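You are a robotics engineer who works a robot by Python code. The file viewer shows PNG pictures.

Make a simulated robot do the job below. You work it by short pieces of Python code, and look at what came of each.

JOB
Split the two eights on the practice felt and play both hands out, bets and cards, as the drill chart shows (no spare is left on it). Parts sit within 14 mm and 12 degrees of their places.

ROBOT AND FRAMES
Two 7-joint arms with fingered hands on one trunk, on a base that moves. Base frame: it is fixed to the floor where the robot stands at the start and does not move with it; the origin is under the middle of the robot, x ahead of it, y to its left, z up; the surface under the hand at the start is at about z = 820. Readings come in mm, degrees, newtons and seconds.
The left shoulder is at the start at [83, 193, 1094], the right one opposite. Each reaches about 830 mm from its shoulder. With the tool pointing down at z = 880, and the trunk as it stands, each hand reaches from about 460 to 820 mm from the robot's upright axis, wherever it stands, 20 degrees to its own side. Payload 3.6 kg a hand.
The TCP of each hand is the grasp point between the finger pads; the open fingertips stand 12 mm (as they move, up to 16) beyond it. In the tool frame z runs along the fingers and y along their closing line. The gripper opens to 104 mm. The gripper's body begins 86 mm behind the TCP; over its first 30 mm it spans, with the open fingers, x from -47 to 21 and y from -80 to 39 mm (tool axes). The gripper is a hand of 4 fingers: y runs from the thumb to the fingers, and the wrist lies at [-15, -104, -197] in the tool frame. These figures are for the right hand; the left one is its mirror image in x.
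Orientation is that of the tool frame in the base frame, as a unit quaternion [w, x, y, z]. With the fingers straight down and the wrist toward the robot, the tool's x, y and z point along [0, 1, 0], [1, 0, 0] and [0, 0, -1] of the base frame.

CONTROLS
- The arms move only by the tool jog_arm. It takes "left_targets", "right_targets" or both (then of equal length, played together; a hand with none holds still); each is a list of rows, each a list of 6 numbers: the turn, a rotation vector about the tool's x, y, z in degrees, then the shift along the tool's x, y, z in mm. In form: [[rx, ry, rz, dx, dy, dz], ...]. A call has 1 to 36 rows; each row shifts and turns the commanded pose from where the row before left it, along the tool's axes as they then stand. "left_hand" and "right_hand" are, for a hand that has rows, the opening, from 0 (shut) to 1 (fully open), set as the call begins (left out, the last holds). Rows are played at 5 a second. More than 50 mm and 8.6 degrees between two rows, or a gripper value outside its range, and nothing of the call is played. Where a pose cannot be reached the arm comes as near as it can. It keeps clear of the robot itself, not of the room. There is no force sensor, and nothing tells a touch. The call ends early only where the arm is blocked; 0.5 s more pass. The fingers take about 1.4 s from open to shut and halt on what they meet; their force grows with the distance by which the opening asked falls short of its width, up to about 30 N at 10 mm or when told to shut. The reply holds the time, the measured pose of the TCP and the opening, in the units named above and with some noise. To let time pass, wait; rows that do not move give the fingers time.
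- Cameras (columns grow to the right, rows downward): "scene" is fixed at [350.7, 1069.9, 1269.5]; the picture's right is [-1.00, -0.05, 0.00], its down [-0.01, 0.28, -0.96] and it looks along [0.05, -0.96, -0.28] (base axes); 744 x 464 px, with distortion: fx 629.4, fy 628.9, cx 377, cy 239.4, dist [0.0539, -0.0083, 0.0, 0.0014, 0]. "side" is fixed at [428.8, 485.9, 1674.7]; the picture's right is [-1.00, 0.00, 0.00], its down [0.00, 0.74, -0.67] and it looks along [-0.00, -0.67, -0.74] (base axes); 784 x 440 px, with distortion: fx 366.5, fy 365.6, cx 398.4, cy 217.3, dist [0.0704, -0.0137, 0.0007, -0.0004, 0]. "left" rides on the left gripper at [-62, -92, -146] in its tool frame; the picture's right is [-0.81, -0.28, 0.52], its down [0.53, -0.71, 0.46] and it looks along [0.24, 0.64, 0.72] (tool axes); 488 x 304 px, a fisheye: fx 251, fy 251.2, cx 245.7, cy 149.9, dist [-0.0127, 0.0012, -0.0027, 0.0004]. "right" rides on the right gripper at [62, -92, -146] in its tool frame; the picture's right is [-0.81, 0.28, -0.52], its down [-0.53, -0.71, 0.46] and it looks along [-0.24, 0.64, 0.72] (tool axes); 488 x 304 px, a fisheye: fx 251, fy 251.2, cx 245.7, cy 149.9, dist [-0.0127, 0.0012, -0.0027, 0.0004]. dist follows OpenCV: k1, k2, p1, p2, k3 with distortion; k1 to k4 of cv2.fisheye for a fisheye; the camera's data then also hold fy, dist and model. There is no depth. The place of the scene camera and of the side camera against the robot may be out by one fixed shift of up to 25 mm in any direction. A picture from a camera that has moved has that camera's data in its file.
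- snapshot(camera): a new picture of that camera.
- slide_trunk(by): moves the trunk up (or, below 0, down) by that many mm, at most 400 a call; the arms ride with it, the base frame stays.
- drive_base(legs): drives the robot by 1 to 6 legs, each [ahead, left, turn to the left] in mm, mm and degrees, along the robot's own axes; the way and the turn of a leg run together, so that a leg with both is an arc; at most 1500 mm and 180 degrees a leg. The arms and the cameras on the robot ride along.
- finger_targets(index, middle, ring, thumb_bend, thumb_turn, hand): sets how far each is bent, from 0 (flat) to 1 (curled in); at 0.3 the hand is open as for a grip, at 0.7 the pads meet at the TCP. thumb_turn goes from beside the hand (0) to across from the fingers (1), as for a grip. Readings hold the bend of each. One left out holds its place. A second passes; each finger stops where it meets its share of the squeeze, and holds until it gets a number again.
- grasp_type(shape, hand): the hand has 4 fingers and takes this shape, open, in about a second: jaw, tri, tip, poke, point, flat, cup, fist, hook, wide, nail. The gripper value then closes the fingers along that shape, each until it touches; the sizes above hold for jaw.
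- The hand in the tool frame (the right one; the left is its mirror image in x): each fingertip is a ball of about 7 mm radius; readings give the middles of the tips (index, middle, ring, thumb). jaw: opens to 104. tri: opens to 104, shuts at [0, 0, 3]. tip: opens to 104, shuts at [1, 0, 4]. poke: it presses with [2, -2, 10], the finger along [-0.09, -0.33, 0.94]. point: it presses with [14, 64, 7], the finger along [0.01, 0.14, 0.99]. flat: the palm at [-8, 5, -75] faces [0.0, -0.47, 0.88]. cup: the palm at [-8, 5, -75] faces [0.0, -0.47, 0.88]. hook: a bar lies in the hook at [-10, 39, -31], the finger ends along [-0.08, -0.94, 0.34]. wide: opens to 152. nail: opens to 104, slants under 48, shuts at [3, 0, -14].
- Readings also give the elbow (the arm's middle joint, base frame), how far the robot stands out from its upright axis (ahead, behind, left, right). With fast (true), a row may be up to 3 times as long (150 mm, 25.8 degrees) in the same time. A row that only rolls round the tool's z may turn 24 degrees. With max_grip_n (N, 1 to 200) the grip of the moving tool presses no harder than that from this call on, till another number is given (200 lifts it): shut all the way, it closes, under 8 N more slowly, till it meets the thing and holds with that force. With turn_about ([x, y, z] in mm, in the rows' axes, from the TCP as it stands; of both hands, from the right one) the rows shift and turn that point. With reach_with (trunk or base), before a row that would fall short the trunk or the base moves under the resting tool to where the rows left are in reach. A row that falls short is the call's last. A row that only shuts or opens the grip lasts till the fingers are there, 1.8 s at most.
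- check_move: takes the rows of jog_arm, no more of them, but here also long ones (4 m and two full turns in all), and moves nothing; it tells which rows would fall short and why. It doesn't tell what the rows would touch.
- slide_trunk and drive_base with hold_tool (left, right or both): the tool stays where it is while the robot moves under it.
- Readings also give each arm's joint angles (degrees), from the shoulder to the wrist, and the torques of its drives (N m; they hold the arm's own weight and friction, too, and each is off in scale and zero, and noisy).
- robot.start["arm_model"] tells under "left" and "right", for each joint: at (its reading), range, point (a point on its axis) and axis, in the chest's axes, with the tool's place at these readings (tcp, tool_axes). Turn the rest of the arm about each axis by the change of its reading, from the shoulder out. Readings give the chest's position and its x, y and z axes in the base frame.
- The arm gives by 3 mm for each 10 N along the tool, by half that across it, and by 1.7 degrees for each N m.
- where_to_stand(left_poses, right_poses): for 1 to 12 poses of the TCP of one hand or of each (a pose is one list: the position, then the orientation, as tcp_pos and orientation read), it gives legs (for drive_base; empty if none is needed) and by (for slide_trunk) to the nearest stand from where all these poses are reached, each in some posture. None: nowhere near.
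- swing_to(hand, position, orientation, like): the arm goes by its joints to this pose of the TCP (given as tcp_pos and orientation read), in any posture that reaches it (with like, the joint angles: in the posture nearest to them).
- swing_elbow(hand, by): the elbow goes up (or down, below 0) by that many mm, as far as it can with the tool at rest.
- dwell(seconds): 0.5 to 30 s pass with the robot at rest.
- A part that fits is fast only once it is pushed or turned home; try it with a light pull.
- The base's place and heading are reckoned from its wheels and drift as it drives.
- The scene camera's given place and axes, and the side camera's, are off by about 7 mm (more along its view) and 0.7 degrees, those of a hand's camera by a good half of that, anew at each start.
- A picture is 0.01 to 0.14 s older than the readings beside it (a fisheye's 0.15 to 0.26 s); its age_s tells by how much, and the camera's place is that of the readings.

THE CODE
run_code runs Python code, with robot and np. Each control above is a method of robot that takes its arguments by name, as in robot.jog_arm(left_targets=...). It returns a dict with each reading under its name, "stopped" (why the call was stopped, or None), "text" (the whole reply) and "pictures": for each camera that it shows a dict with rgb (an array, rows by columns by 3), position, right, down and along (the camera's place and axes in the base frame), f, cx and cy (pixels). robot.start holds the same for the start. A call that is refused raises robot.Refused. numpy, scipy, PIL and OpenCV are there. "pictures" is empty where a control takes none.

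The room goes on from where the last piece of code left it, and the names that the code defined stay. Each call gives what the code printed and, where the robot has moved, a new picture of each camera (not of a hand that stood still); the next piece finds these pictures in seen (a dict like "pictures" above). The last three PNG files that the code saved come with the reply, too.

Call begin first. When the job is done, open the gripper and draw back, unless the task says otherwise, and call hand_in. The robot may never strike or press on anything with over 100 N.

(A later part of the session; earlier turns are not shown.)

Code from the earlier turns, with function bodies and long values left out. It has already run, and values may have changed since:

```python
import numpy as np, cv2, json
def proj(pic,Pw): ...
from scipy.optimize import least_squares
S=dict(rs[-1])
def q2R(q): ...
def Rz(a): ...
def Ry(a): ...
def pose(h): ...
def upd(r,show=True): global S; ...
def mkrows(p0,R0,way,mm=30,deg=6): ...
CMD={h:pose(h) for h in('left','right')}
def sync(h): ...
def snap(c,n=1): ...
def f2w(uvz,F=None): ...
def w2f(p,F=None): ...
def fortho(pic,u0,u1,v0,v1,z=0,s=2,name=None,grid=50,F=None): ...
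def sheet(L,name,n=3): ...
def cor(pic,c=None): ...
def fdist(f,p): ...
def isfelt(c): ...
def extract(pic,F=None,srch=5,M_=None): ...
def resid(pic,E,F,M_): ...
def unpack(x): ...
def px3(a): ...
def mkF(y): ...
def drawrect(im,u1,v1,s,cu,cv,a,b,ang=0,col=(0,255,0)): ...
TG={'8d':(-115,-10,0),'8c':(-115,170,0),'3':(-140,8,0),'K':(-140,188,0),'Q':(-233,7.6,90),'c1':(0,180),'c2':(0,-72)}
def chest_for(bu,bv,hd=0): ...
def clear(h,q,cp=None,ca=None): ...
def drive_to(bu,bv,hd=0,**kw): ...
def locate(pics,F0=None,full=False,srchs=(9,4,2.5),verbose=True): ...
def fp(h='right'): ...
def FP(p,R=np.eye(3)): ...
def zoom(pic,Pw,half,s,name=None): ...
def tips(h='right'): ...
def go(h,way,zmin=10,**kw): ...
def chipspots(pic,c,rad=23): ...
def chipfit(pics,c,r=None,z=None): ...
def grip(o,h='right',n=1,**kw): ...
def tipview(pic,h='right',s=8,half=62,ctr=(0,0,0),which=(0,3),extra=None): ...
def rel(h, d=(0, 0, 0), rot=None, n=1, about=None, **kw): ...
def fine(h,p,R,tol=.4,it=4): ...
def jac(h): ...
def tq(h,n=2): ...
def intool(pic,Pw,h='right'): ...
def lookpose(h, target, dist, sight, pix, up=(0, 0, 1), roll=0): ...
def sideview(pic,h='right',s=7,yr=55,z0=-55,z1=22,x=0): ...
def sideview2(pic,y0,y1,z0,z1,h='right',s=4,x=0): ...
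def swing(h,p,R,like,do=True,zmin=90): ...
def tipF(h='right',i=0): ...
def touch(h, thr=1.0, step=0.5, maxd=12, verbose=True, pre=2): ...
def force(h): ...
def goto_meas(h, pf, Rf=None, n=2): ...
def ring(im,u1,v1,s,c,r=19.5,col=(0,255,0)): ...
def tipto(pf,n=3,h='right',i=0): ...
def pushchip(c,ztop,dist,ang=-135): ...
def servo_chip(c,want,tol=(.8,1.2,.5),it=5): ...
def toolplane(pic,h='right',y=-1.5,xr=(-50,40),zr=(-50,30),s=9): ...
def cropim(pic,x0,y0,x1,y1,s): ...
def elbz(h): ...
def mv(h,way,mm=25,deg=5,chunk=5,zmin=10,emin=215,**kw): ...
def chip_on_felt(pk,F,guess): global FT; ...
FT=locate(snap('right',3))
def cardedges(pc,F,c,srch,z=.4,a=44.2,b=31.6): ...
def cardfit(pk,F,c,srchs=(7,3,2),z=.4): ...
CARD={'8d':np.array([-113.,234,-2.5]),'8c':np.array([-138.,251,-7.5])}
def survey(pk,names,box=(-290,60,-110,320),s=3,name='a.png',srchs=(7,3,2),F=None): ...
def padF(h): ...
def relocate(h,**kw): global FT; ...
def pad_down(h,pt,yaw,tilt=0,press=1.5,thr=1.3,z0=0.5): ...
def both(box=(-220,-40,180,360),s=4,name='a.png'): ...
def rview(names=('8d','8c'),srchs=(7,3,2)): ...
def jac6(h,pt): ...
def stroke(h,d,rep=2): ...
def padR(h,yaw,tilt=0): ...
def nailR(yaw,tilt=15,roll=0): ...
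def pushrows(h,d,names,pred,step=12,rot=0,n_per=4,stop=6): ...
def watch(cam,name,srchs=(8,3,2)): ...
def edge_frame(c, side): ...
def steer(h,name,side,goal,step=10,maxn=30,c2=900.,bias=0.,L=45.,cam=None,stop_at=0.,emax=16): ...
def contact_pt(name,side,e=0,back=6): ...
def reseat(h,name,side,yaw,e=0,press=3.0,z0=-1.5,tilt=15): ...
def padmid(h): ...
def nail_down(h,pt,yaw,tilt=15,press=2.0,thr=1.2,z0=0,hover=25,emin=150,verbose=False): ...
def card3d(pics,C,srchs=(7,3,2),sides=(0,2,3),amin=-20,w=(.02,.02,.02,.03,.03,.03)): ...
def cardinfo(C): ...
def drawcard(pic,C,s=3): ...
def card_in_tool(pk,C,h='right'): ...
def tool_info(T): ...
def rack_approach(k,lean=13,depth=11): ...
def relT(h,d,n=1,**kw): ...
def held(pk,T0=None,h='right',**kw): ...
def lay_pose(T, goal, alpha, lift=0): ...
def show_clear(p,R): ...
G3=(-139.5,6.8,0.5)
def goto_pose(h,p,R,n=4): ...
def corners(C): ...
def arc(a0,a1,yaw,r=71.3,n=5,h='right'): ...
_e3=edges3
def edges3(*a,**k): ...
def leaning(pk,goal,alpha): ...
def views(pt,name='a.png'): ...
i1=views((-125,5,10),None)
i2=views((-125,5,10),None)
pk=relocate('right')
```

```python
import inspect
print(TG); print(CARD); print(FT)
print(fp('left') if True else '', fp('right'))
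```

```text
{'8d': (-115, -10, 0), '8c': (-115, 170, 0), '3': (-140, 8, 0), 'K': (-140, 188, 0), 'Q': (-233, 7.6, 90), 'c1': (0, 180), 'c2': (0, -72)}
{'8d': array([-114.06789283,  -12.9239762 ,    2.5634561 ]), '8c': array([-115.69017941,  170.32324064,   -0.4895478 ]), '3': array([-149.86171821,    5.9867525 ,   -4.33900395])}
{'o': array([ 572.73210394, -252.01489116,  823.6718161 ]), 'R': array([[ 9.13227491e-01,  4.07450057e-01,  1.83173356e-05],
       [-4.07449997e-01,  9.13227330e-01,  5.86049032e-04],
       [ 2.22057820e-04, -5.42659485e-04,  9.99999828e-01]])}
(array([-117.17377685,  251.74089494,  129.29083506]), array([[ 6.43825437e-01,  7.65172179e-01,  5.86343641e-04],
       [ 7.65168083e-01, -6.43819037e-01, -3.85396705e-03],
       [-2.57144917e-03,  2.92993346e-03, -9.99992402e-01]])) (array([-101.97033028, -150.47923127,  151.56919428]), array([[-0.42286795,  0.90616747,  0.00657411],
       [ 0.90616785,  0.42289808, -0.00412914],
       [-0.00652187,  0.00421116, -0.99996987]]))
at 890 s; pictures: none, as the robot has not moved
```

```python
r=rview(('8d','3','8c'))
print(r)
from PIL import Image
Image.fromarray(snap('side')['rgb']).save('b.png')
```

```text
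{'8d': ([-114.1, -12.9, 2.6], [28, 9, 14, 40]), '3': ([-149.9, 6.0, -4.3], [6, 28, 40, 17]), '8c': ([-115.7, 170.2, -0.5], [28, 28, 40, 40])}
at 890 s; pictures: b.png
```

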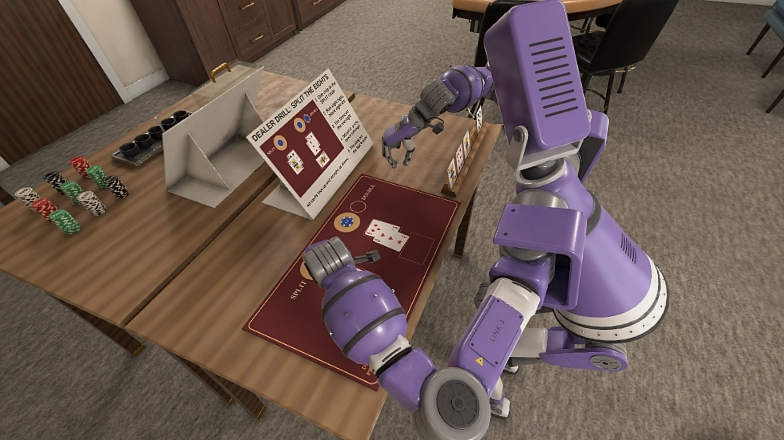

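```python
print(contact_pt('3',0,e=-8), S['robot x, y, heading'], S['left_joint angles'], w2f(S['left_elbow']))
```

```text
[-200.53521994    1.80381314] [19.4, -62.8, -24.3] [108.3, 85.5, -63.9, 115.8, 100.3, -64.1, -10.2] [-446.2278873   450.53501475  270.37180587]
at 890 s; pictures: none, as the robot has not moved
```

```python
pt=contact_pt('3',0,e=-12)
for yaw in (0,-15,-30):
    R=nailR(yaw,15);p=f2w((pt[0],pt[1],25))-R@padmid('left')
    wr=w2f(p+R@np.array([15,-104,-197]));print(yaw,wr.round(),np.linalg.norm(wr-np.array([-502,143,270])).round())
    c=robot.check_move(left_targets=mkrows(*CMD['left'],[(p,R)],45,8)[:36]);print(c['text'])
```

```text
0 [-253.   16.  256.] 280.0
every row is in reach
left fingertips at the last pose, as now bent (base frame): [[389.0, -170.0, 859.0], [403.0, -164.0, 908.0], [408.0, -148.0, 917.0], [395.0, -177.0, 902.0]]
-15 [-246.   29.  256.] 280.0
every row is in reach
left fingertips at the last pose, as now bent (base frame): [[389.0, -170.0, 859.0], [405.0, -167.0, 908.0], [413.0, -153.0, 917.0], [394.0, -178.0, 902.0]]
-30 [-237.   40.  256.] 285.0
every row is in reach
left fingertips at the last pose, as now bent (base frame): [[390.0, -169.0, 859.0], [406.0, -170.0, 908.0], [418.0, -160.0, 917.0], [393.0, -178.0, 902.0]]
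at 890 s; pictures: scene, side
```

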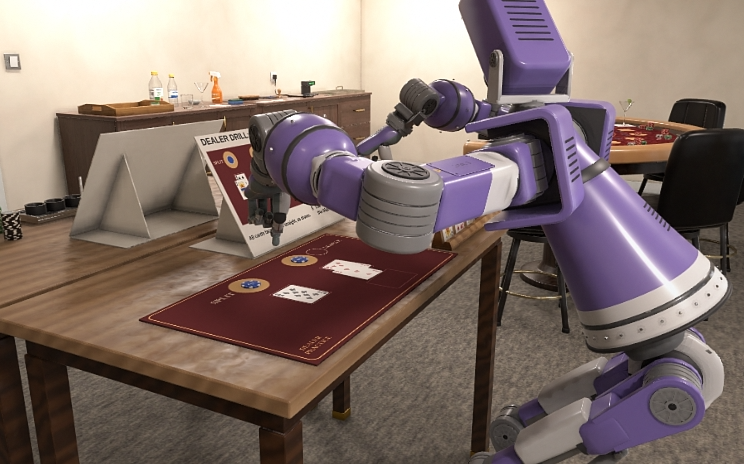

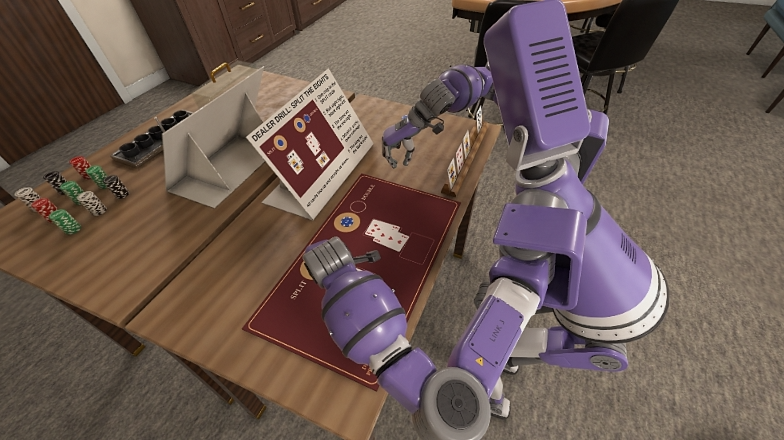

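```python
pt=contact_pt('3',0,e=-13);print(pt)
R=nailR(0,15)
mv('left',(f2w((pt[0],pt[1]+40,90))-R@padmid('left'),R),emin=150)
nail_down('left',pt,0,press=2.2)
pk=snap('right',3);F=survey(pk,['3','8d'],box=(-290,-20,-110,110),s=4,name='a.png')
Image.fromarray(pk['rgb']).save('b.png')
```

```text
[-200.91315165   -3.18188316]
left err [ 3.9  1.  -0.2] [-0.1 -0.1  0.2] q [117.0, 44.8, -72.7, 138.7, 74.7, -102.5, 89.5] elb [-258.  338.  259.]
left err [ 4.4 -0.7  0.3] [-0.2  0.  -0.1] q [111.3, 36.9, -81.6, 136.0, 62.2, -100.0, 94.8] elb [-238.  306.  222.]
contact z -1.6 F 6.4 nail [-201.4   -1.2   -0.4] [-1.5, 0.3, 2.2]
locate: shift [-0.58  0.76 -0.15  0.06 -0.1  -0.18] n [200] med 0.09
3 [-149.9    6.1   -4.5] [6, 7, 6, 17] off target [-9.9 -1.9 -4.5]
8d [-114.   -12.9    2.5] [28, 9, 14, 40] off target [ 1.  -2.9  2.5]
at 908 s; pictures: scene, left, side, a.png, b.png
```

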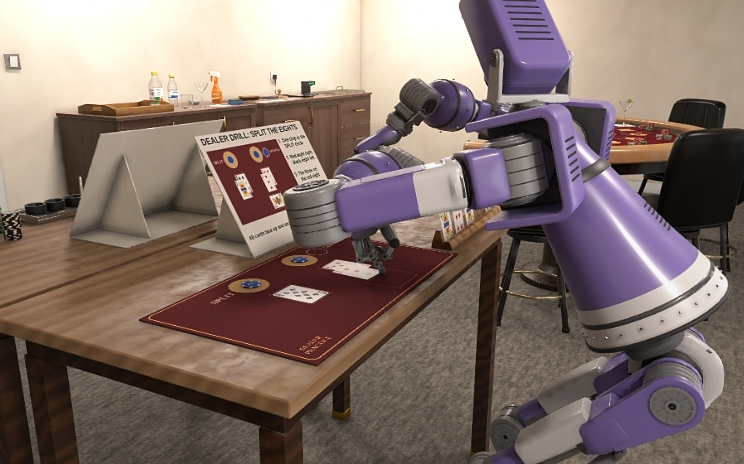

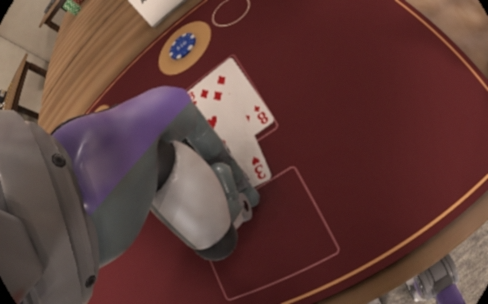

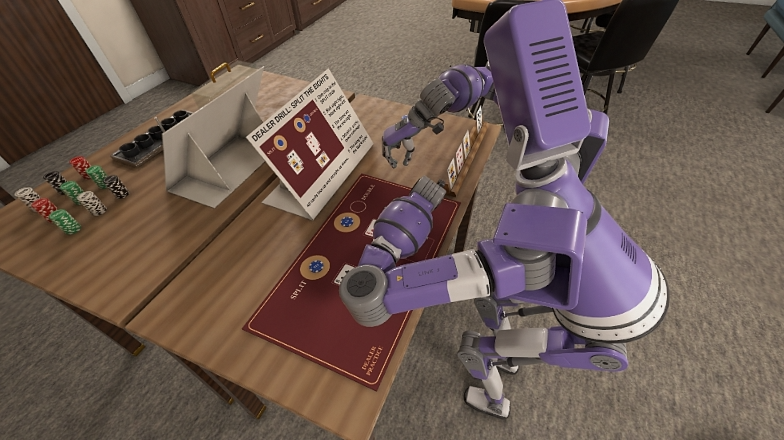

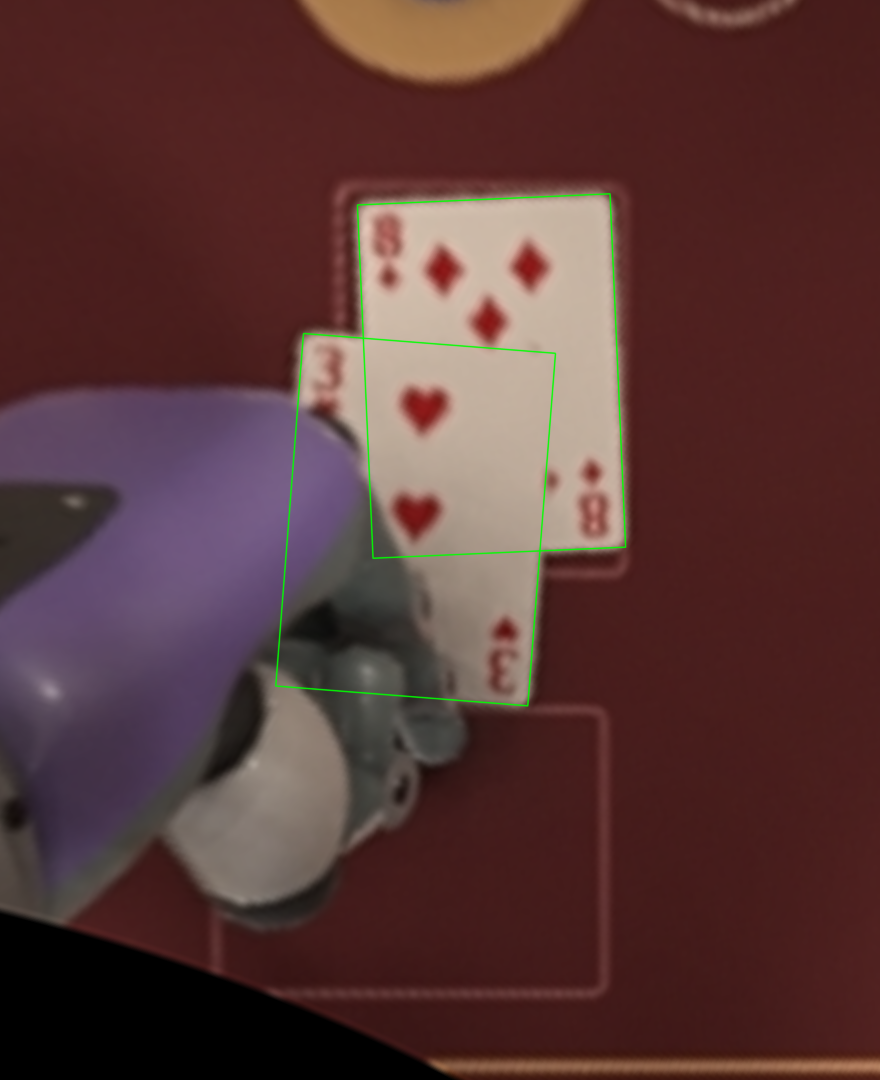

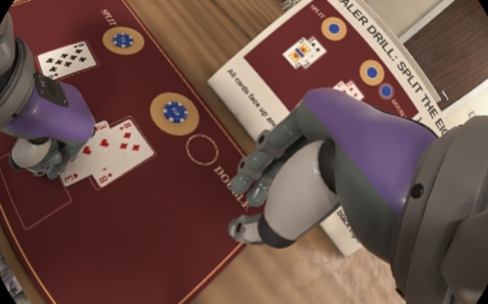

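```python
rel('left',(0,-3,0),n=2)
rel('left',(10,0,0),n=5);upd(robot.dwell(seconds=.5))
print(padF('left').round(1),force('left'),S['left_fingertips'][0])
CARD['3']=CARD['3']+[3,0,1]
pk=snap('right',3);F=survey(pk,['3','8d'],box=(-290,-20,-110,110),s=4,name='a.png')
```

```text
[-193.2   -5.2   -1.9] 0.9 [-1.8, -1.0, 3.0]
locate: shift [-0.63  0.84 -0.11  0.07 -0.09 -0.15] n [204] med 0.09
3 [-148.8    6.8   -0.6] [10, 5, 0, 17] off target [-8.8 -1.2 -0.6]
8d [-114.1  -12.9    2.6] [28, 9, 14, 40] off target [ 0.9 -2.9  2.6]
at 911 s; pictures: scene, left, side, a.png
```

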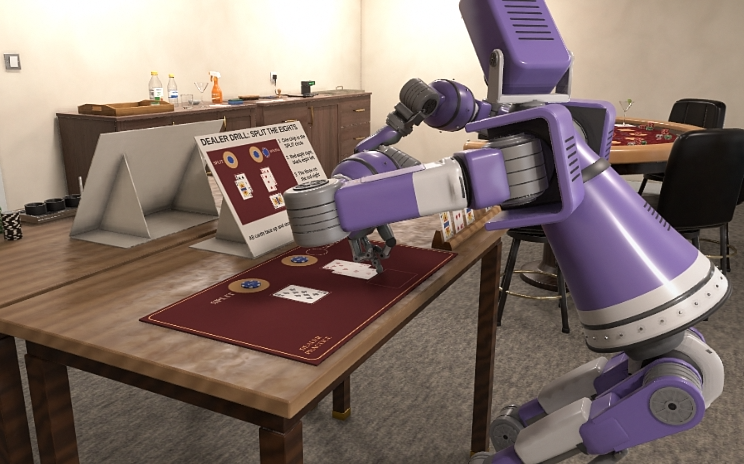

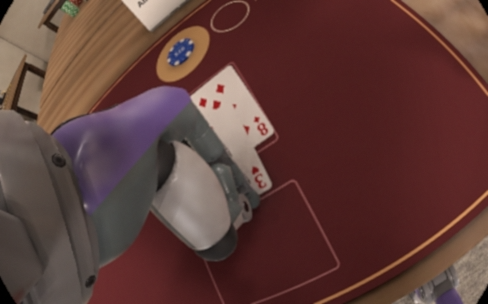

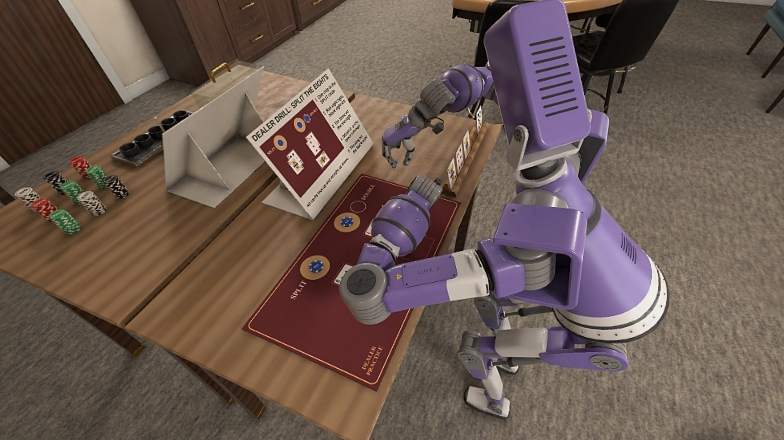

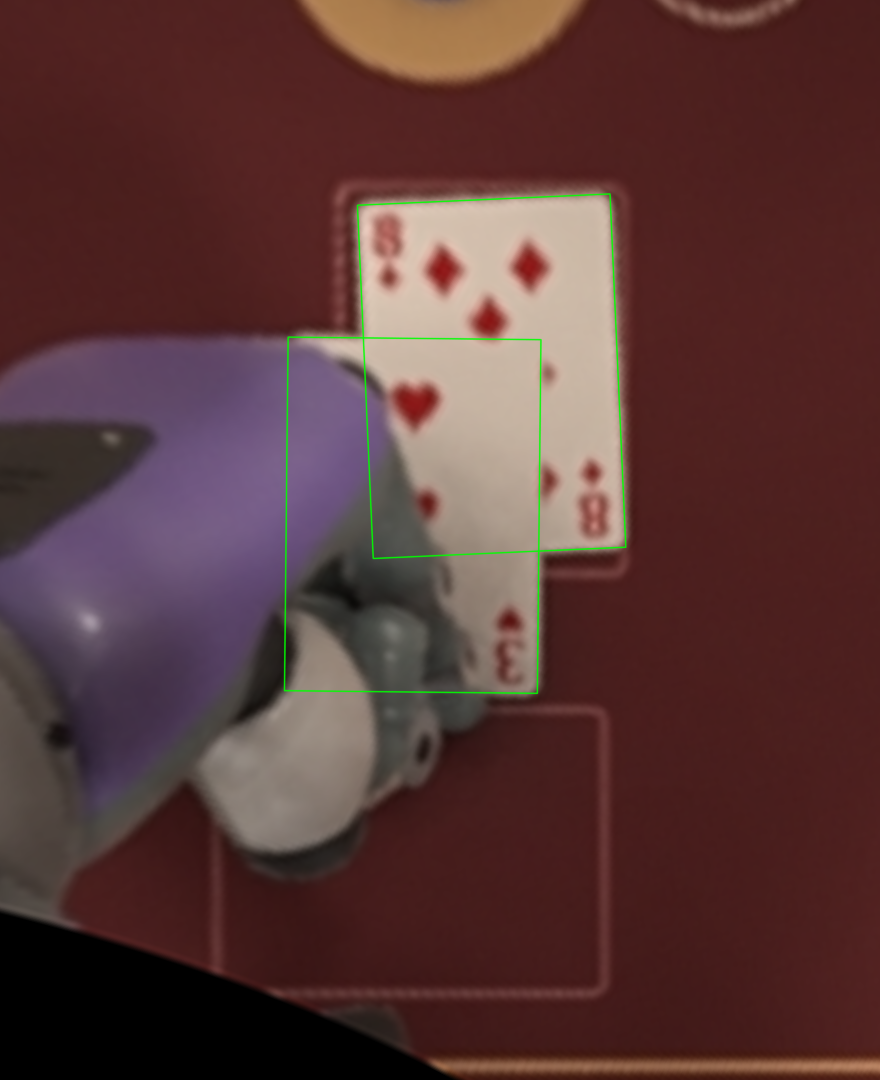

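```python
rel('left',(-6,0,0),n=2)
rel('left',(0,18,0),n=5);upd(robot.dwell(seconds=.5));print(padF('left').round(1),force('left'),S['left_fingertips'][0])
rel('left',(8,0,0),n=5);upd(robot.dwell(seconds=.5))
print(padF('left').round(1),force('left'),S['left_fingertips'][0])
CARD['3']=CARD['3']+[2,0,0]
pk=snap('right',3);F=survey(pk,['3','8d'],box=(-290,-20,-110,110),s=4,name='a.png')
```

```text
[-196.3   13.1   -0.4] 4.8 [-1.7, -0.4, 2.8]
[-189.1   12.2   -1.9] 1.8 [-2.2, 1.0, 3.7]
locate: shift [-0.59  0.85 -0.13  0.07 -0.1  -0.17] n [209] med 0.08
3 [-1.451e+02  6.600e+00 -1.000e-01] [10, 15, 5, 16] off target [-5.1 -1.4 -0.1]
8d [-114.   -12.9    2.6] [28, 9, 12, 40] off target [ 1.  -2.9  2.6]
at 915 s; pictures: scene, left, side, a.png
```

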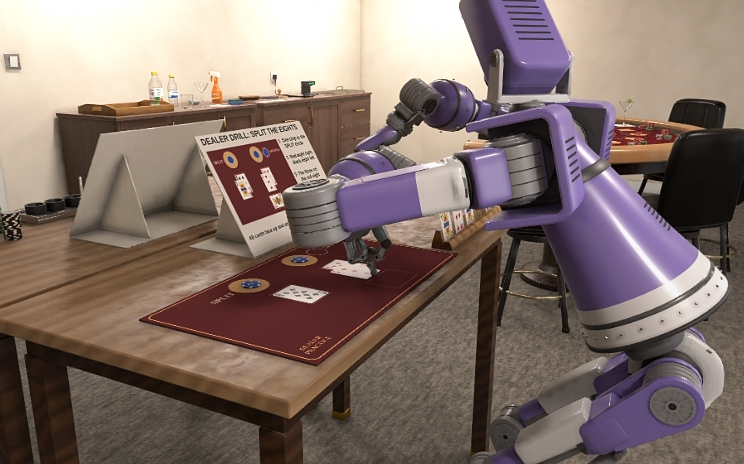

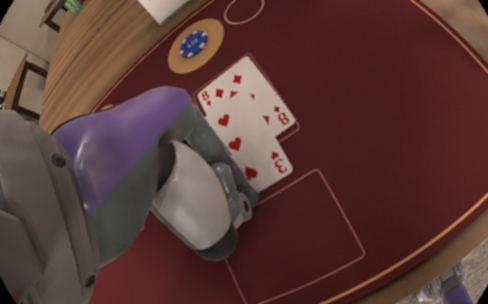

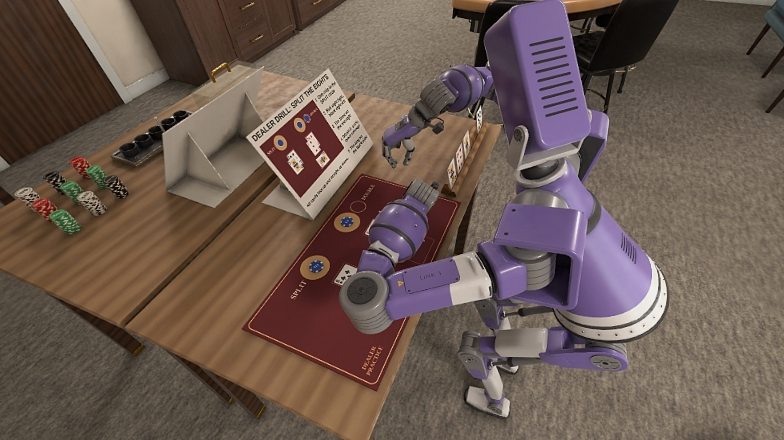

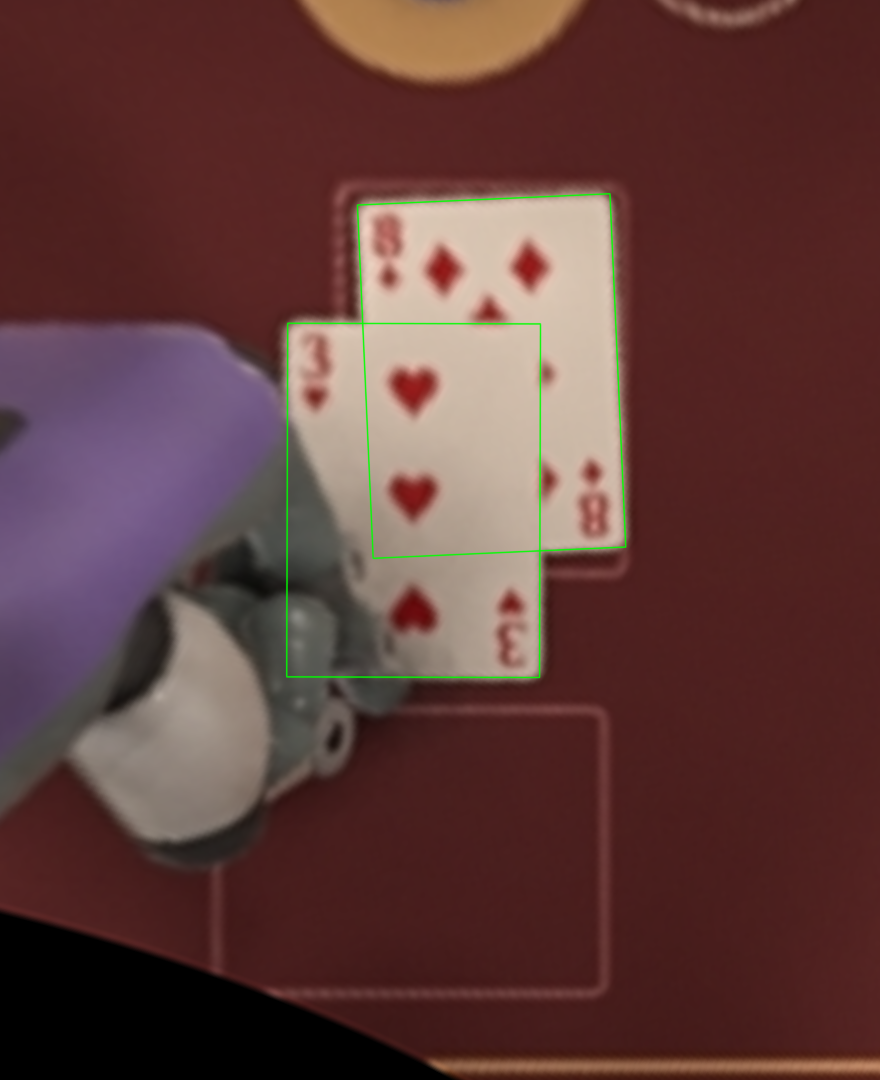

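```python
rel('left',(5.3,0,0),n=4);upd(robot.dwell(seconds=.5))
print(padF('left').round(1),force('left'),S['left_fingertips'][0])
CARD['3']=CARD['3']+[5,0,0]
print(rview(('3','8d')))
rel('left',(-14,0,0),n=3);rel('left',(0,0,30),n=2)
mv('left',FP((-140,120,100),Rz(-20)),emin=150)
mv('left',FP((-120,250,130),Rz(-40)),emin=150)
upd(robot.dwell(seconds=.5))
pk=snap('right',3);F=survey(pk,['3','8d','8c'],box=(-290,60,-110,260),s=3,name='a.png')
```

```text
[-182.8   13.7   -2. ] 4.7 [-2.1, 2.4, 3.5]
{'3': ([-139.0, 6.1, -1.0], [6, 15, 5, 13]), '8d': ([-113.8, -12.9, 2.6], [28, 9, 9, 40])}
left err [ 1.1 -0.4  0.1] [-0.   0.1  0.2] q [112.7, 69.7, -72.1, 137.5, 66.1, -73.3, 50.0] elb [-367.  425.  258.]
left err [3.9 0.5 1.1] [-0.2 -0.1 -0.1] q [110.7, 84.9, -66.0, 115.3, 100.5, -64.4, -10.3] elb [-443.  447.  270.]
locate: shift [-0.67  0.75 -0.13  0.06 -0.1  -0.13] n [222] med 0.08
3 [-138.6    6.    -0.9] [6, 28, 40, 12] off target [ 1.4 -2.  -0.9]
8d [-113.8  -13.     2.5] [28, 9, 9, 40] off target [ 1.2 -3.   2.5]
8c [-115.7  170.2   -0.5] [28, 28, 40, 40] off target [-0.7  0.2 -0.5]
at 924 s; pictures: scene, left, side, a.png
```

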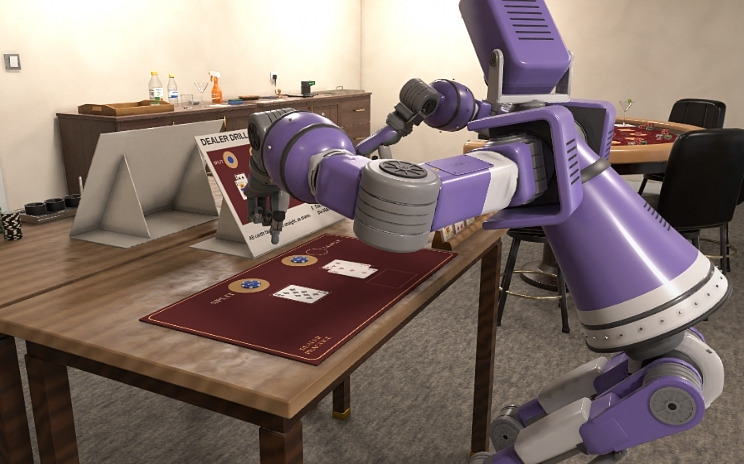

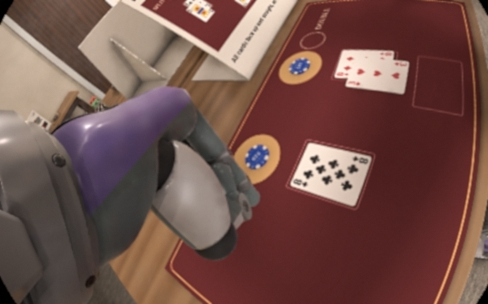

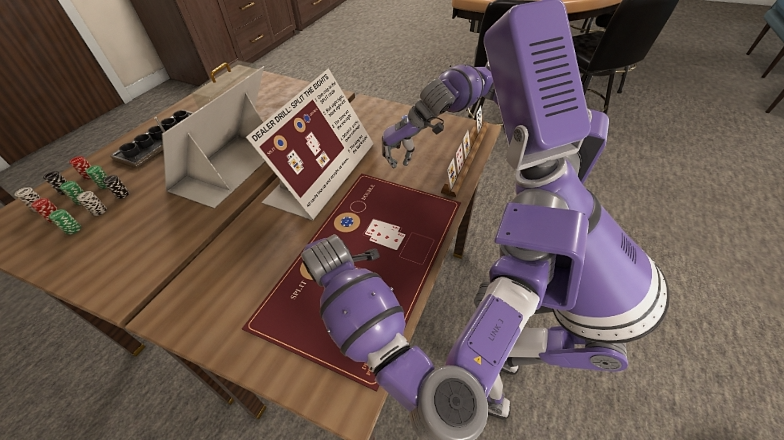

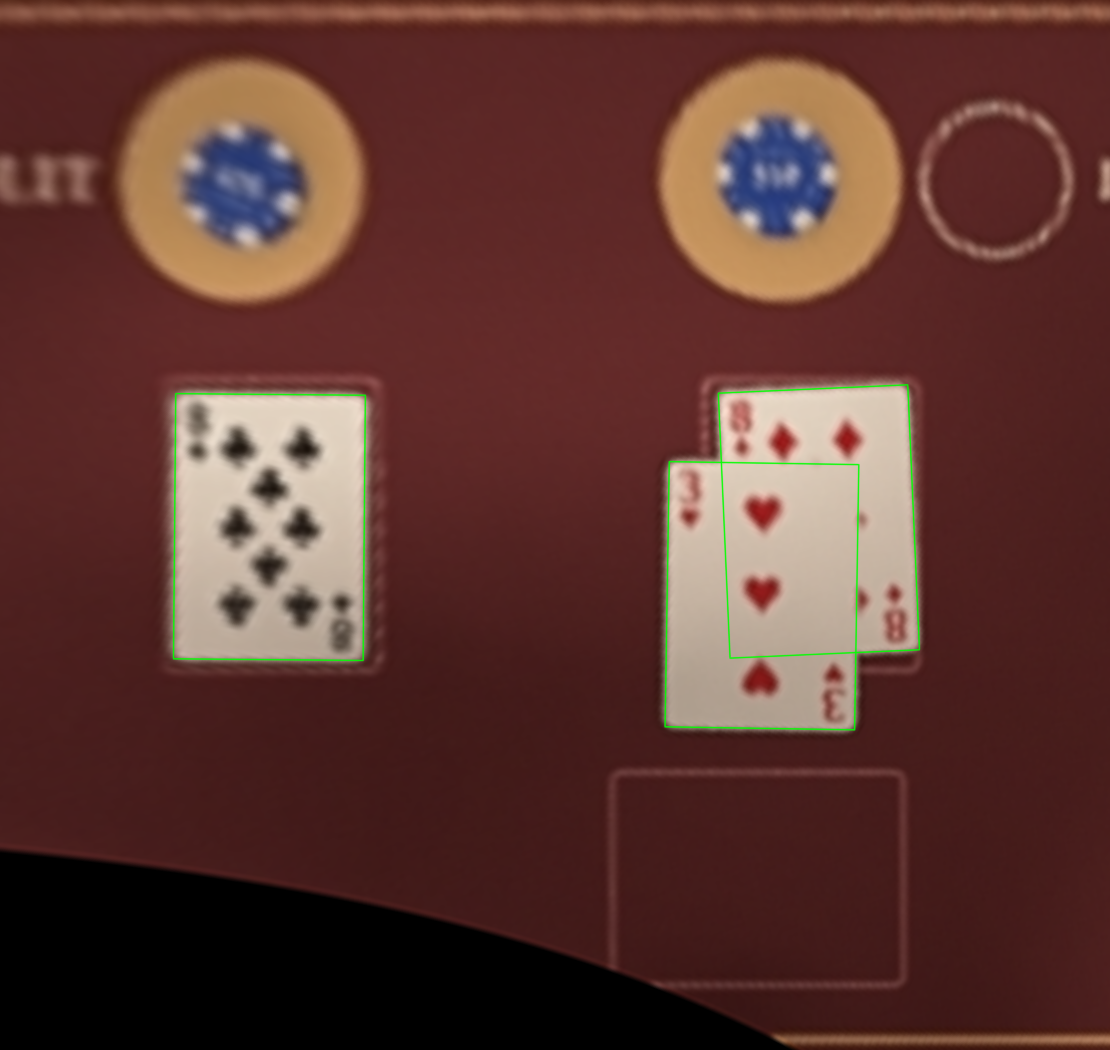

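```python
upd(robot.grasp_type(shape='tip',hand='right'))
mv('right',FP((-80,-300,150),Rz(0)))
upd(robot.dwell(seconds=.6));pkc=snap('right',3)
mv('right',FP((-10,-520,120),Rz(-35)))
mv('right',FP((45,-595,70),Rz(-45)))
upd(robot.dwell(seconds=.6));pk=snap('right',3)
sheet([zoom(pk,f2w((50,-595,5)),60,6)[0]],'a.png',1)
Image.fromarray(pkc['rgb']).resize((976,608),Image.LANCZOS).save('b.png')
```

```text
right err [0.7 1.3 3.9] [ 0.1 -0.3  0.2] q [125.5, 69.8, -75.7, 123.9, 70.0, -80.9, 54.1] elb [-370. -526.  282.]
right err [ 1.9 -1.3  4.3] [ 0.3 -0.1  0. ] q [116.3, 72.1, -73.2, 90.6, 59.1, -77.9, 53.1] elb [-381. -532.  265.]
right err [ 3.2 -0.4  0.5] [0.1 0.2 0.2] q [112.7, 60.1, -74.6, 61.0, 55.2, -67.9, 49.1] elb [-320. -502.  254.]
at 934 s; pictures: scene, right, side, a.png, b.png
```

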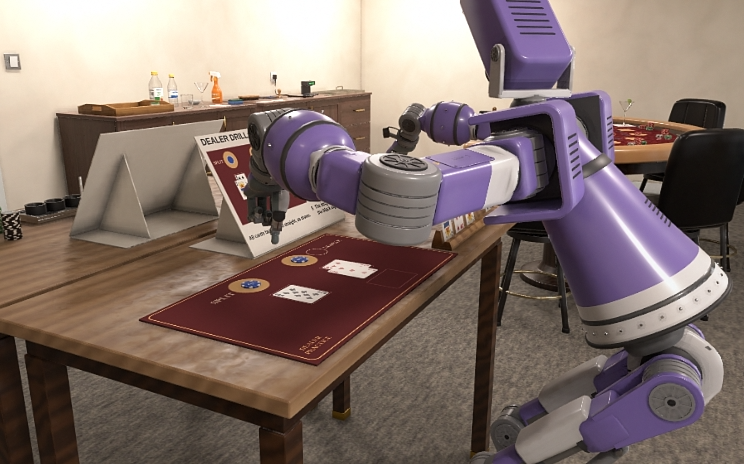

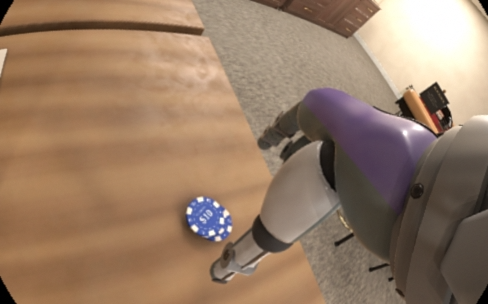

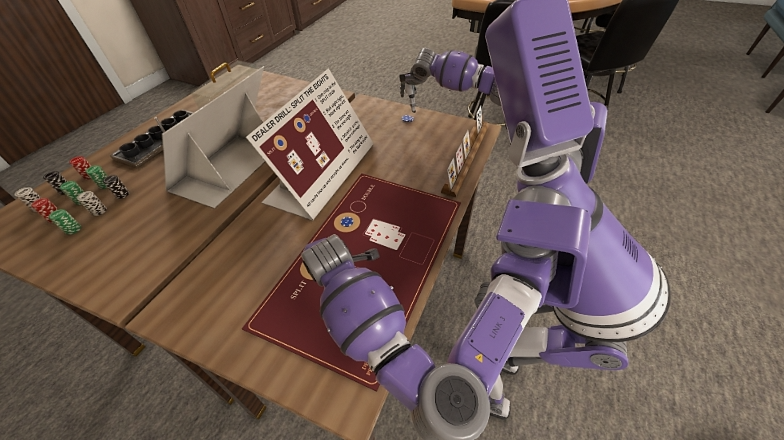

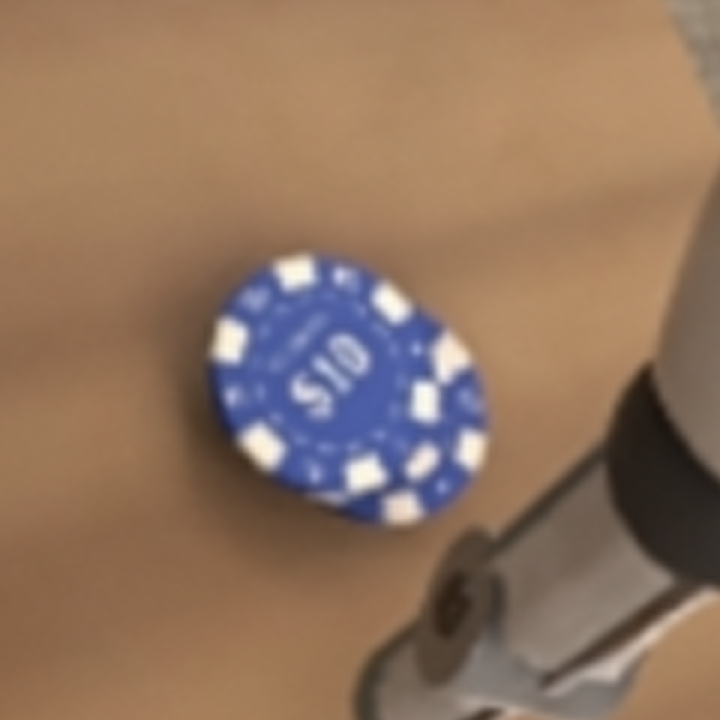

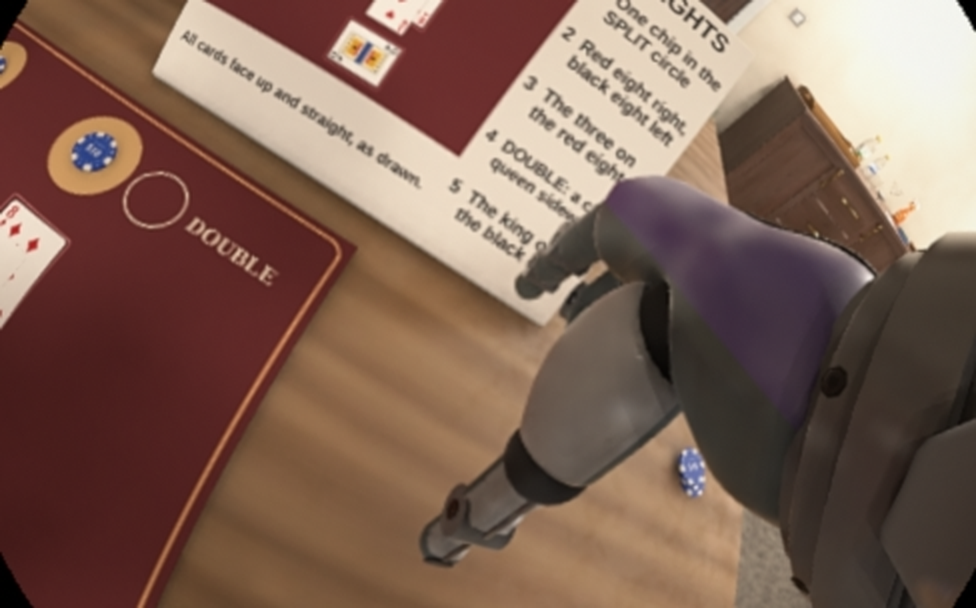

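```python
pk1=pk
y,n,e=chipfit([pk1],f2w((56,-588,7)),r=16.95);print(y.round(1),n,e)
mv('right',FP((70,-610,45),Rz(-45)));upd(robot.dwell(seconds=.8));pk2=snap('right',3)
mv('right',FP((45,-595,45),Rz(-45)));upd(robot.dwell(seconds=.8));pk3=snap('right',3)
for p in (pk1,pk2,pk3):
    y,n,e=chipfit([p],f2w((y[0],y[1],7)),z=7);print(y.round(1),n,e)
    y2,n,e=chipfit([p],f2w((y[0],y[1],7)),r=16.95);print('  r fixed',y2.round(1),n,e)
ims=[fortho(cor(p),10,90,-640,-560,7,7,grid=10) for p in (pk1,pk2,pk3)]
sheet(ims,'a.png',3)
```

```text
[  50.6 -588.6    4.3   -0.    17. ] [5] 0.22
right err [1.3 0.5 3.1] [ 0.3 -0.2  0.4] q [113.2, 53.2, -74.2, 46.2, 56.6, -62.5, 42.2] elb [-293. -477.  243.]
right err [ 1.7 -0.1  1.5] [-0.2 -0.3  0.2] q [110.7, 60.6, -74.2, 61.7, 54.6, -65.9, 50.6] elb [-328. -502.  238.]
[  50.2 -587.5    7.    -0.    16.8] [8] 3.0
  r fixed [  50.4 -588.1    5.8   -0.    17. ] [8] 2.96
[  51.  -586.4    7.    -0.    16.8] [5] 2.92
  r fixed [  51.  -587.     5.8   -0.    17. ] [5] 2.81
[  50.1 -586.4    7.    -0.    16.7] [8] 3.22
  r fixed [  50.4 -587.7    4.7   -0.    17. ] [8] 3.23
at 940 s; pictures: scene, right, side, a.png
```

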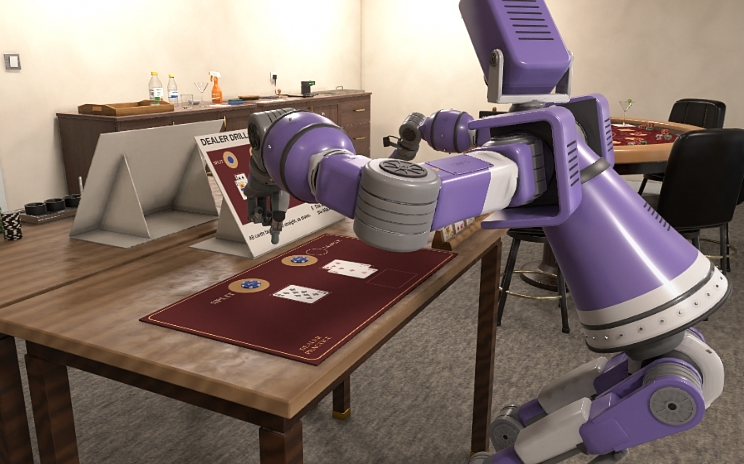

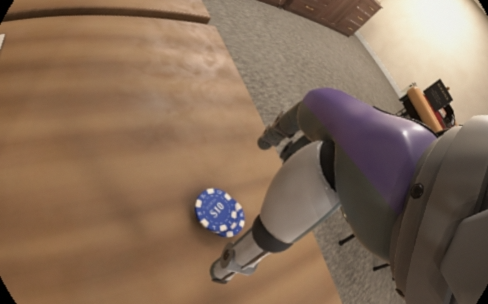

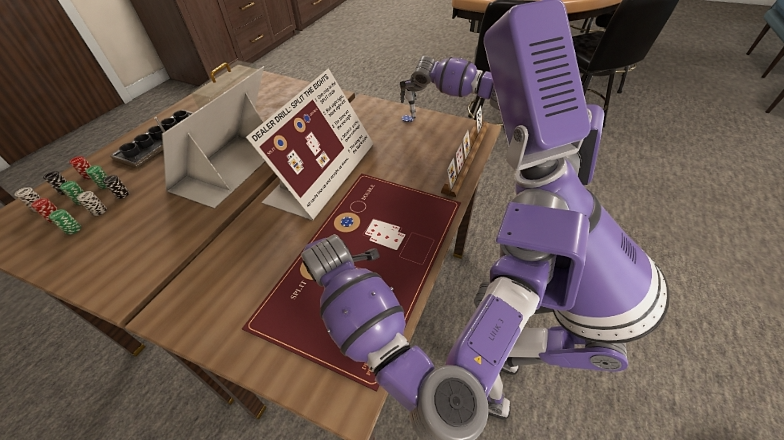

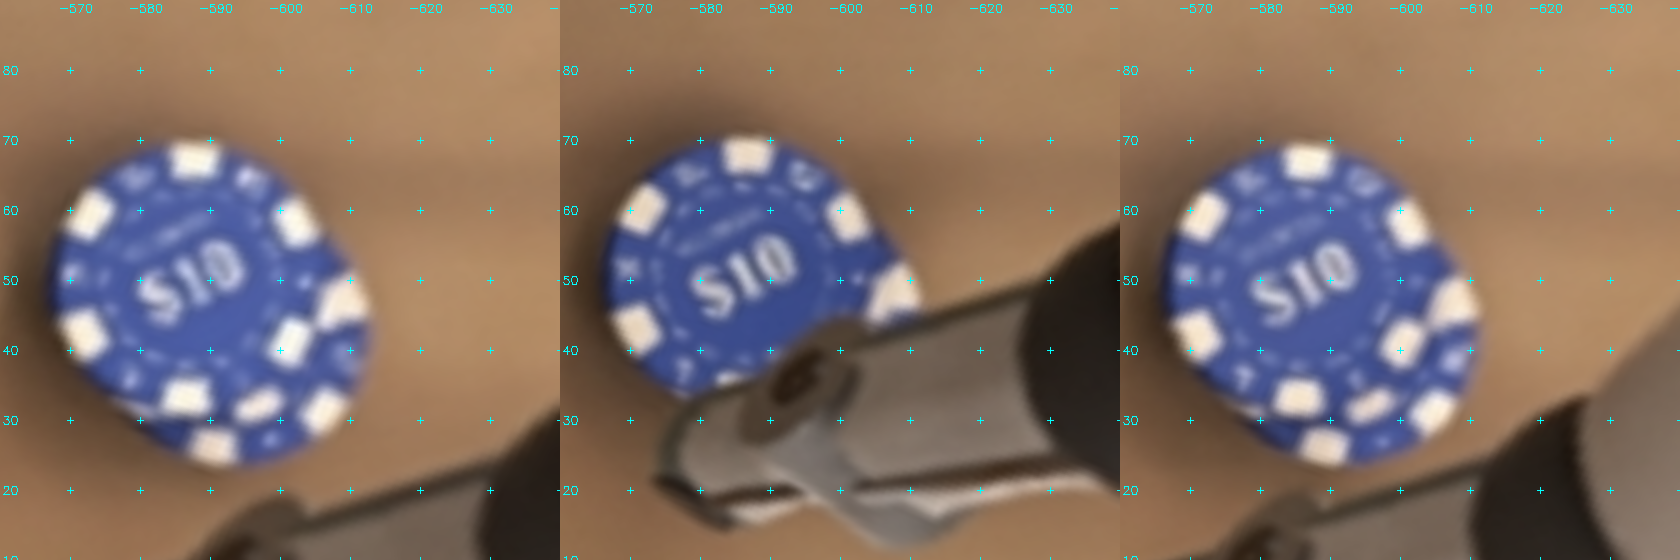

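```python
mv('right',FP((50.4,-587.5,45),Rz(-38)@Ry(-1.3)))
for o in (0.55,0.48,0.42,0.37,0.33):
    grip(o,n=4,max_grip_n=3)
    t=np.mean([upd(robot.dwell(seconds=.5))['right_fingertips'] for _ in range(2)],0);print('   ',t.round(1).tolist())
grip(0.5,n=4,max_grip_n=3)
upd(robot.dwell(seconds=.5));pk=snap('right',3)
Image.fromarray(tipview(pk,s=6,half=70)).save('a.png')
```

```text
right err [ 2.  -0.1  3.1] [-0.1 -0.3  0.1] q [109.8, 61.6, -73.6, 63.5, 56.1, -62.4, 45.1] elb [-334. -509.  237.]
grip 0.55 56.4 [0.48, 0.93, 0.95, 0.48, 1.0] [-0.7, 34.7, 3.9] [0.1, -36.3, 2.7]
    [[-0.7, 34.7, 3.9], [-10.2, -2.8, -47.1], [-25.1, -7.7, -55.1], [0.1, -36.3, 2.7]]
grip 0.48 50.2 [0.51, 0.93, 0.95, 0.5, 1.0] [-0.1, 31.0, 3.9] [0.1, -32.9, 3.6]
    [[-0.1, 31.0, 3.9], [-10.2, -2.8, -47.1], [-24.7, -7.4, -56.2], [0.1, -32.9, 3.6]]
grip 0.42 43.9 [0.52, 0.93, 0.95, 0.53, 1.0] [-0.3, 28.7, 3.7] [0.2, -30.3, 2.5]
    [[-0.3, 28.7, 3.7], [-8.7, -3.3, -47.4], [-25.2, -7.5, -55.3], [0.2, -30.3, 2.5]]
grip 0.37 38.4 [0.55, 0.93, 0.95, 0.55, 1.0] [0.2, 26.4, 4.0] [0.3, -27.2, 3.2]
    [[0.2, 26.4, 4.0], [-8.7, -3.3, -47.4], [-25.2, -7.5, -55.3], [0.3, -27.2, 3.2]]
grip 0.33 34.7 [0.56, 0.93, 0.95, 0.56, 1.0] [-0.2, 23.9, 3.6] [-0.2, -24.3, 3.0]
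    [[-0.2, 23.9, 3.6], [-8.7, -3.3, -47.4], [-25.3, -7.1, -56.6], [-0.2, -24.3, 3.0]]
grip 0.5 51.6 [0.5, 0.93, 0.95, 0.51, 1.0] [-1.0, 33.3, 4.0] [-0.1, -33.5, 3.0]
at 956 s; pictures: scene, right, side, a.png
```

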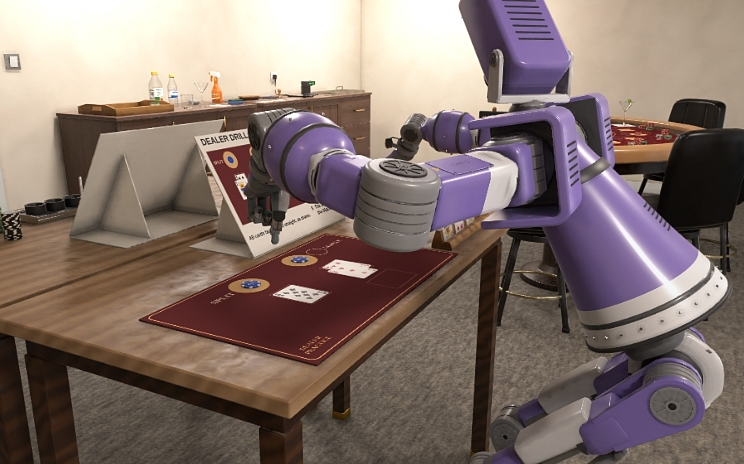

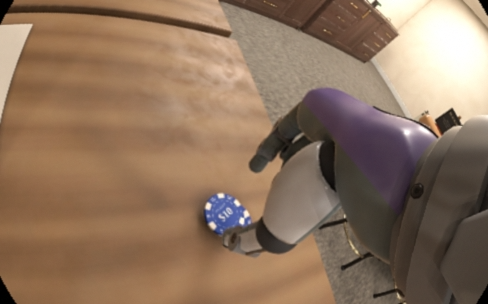

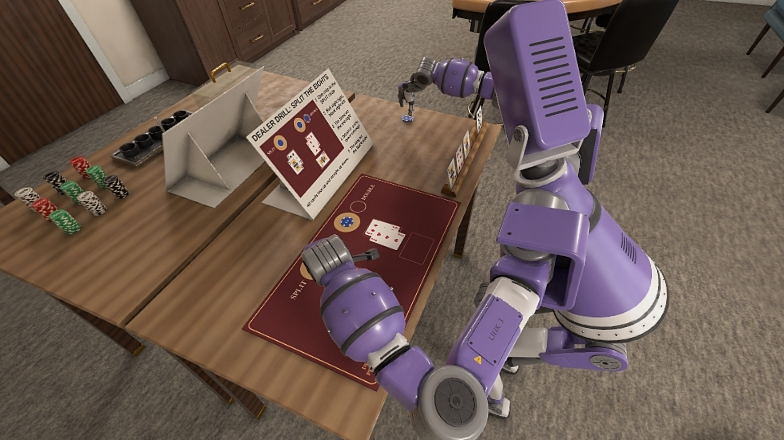

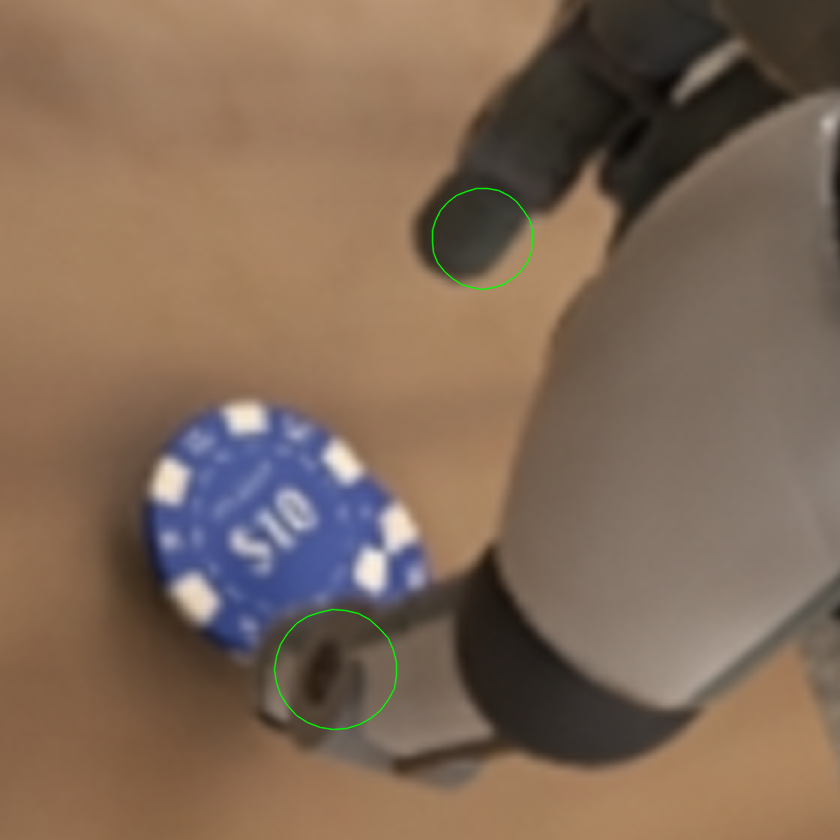

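```python
def topchip(pk,c,ph,r=16.95,z=None,h='right'):
    y=np.r_[c,ph,17.]
    for it in range(3):
        pc=cor(pk);o=chipspots(pk,f2w(y[:3]))
        def model(y): t=y[3]+np.arange(6)*np.pi/3;return proj(pc,f2w(y[:3]+y[4]*np.c_[np.cos(t),np.sin(t),0*t]))
        uv=model(y);D=np.linalg.norm(o[:,None]-uv[None],axis=2);k=D.argmin(1);ok=D.min(1)<(4.5,2,1.2)[it]
        def fun(y): return np.r_[(o[ok]-model(y)[k[ok]]).ravel(),[(y[2]-z)*100] if z is not None else [(y[4]-r)*100]]
        R_=least_squares(fun,y,loss='soft_l1',f_scale=.3);y=R_.x
    Sx=pk['S'];t=q2R(Sx[h+'_orientation']).T@(f2w(y[:3])-np.array(Sx[h+'_tcp_pos']))
    return y,t,int(ok.sum()),np.sqrt(np.mean(R_.fun**2)).round(2)
for p in (pk1,pk2,pk3,pk):
    y,t,n,e=topchip(p,(50.4,-587.3,6),0.);print(y.round(1),t.round(1),n,e)
goto_pose('right',*FP((50.4,-587.5,22),Rz(-38)@Ry(-1.3)),n=5);upd(robot.dwell(seconds=.8));pk=snap('right',4)
y,t,n,e=topchip(pk,(50.4,-587.3,6),0.);print(y.round(1),t.round(1),n,e,fp()[0].round(1),elbz('right'))
Image.fromarray(tipview(pk,s=8,half=50,ctr=(0,0,5))).save('a.png')
```

```text
[  50.3 -587.9    5.7   -0.    16.9] [ 6.4 -2.6 64.9] 6 0.06
[  51.  -587.2    4.9   -0.    17. ] [  1.7 -29.8  43.2] 4 0.03
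[  50.3 -587.6    4.6   -0.    16.9] [ 7.5 -2.  42.1] 6 0.05
[  51.  -586.6    5.4   -0.    16.9] [-0.7 -2.2 42.5] 5 0.07
[  50.  -589.     3.1   -0.    16.9] [-3.4  1.4 19.1] 4 0.24 [  50.5 -585.1   22.2] 229.2277349044798
at 959 s; pictures: scene, right, side, a.png
```

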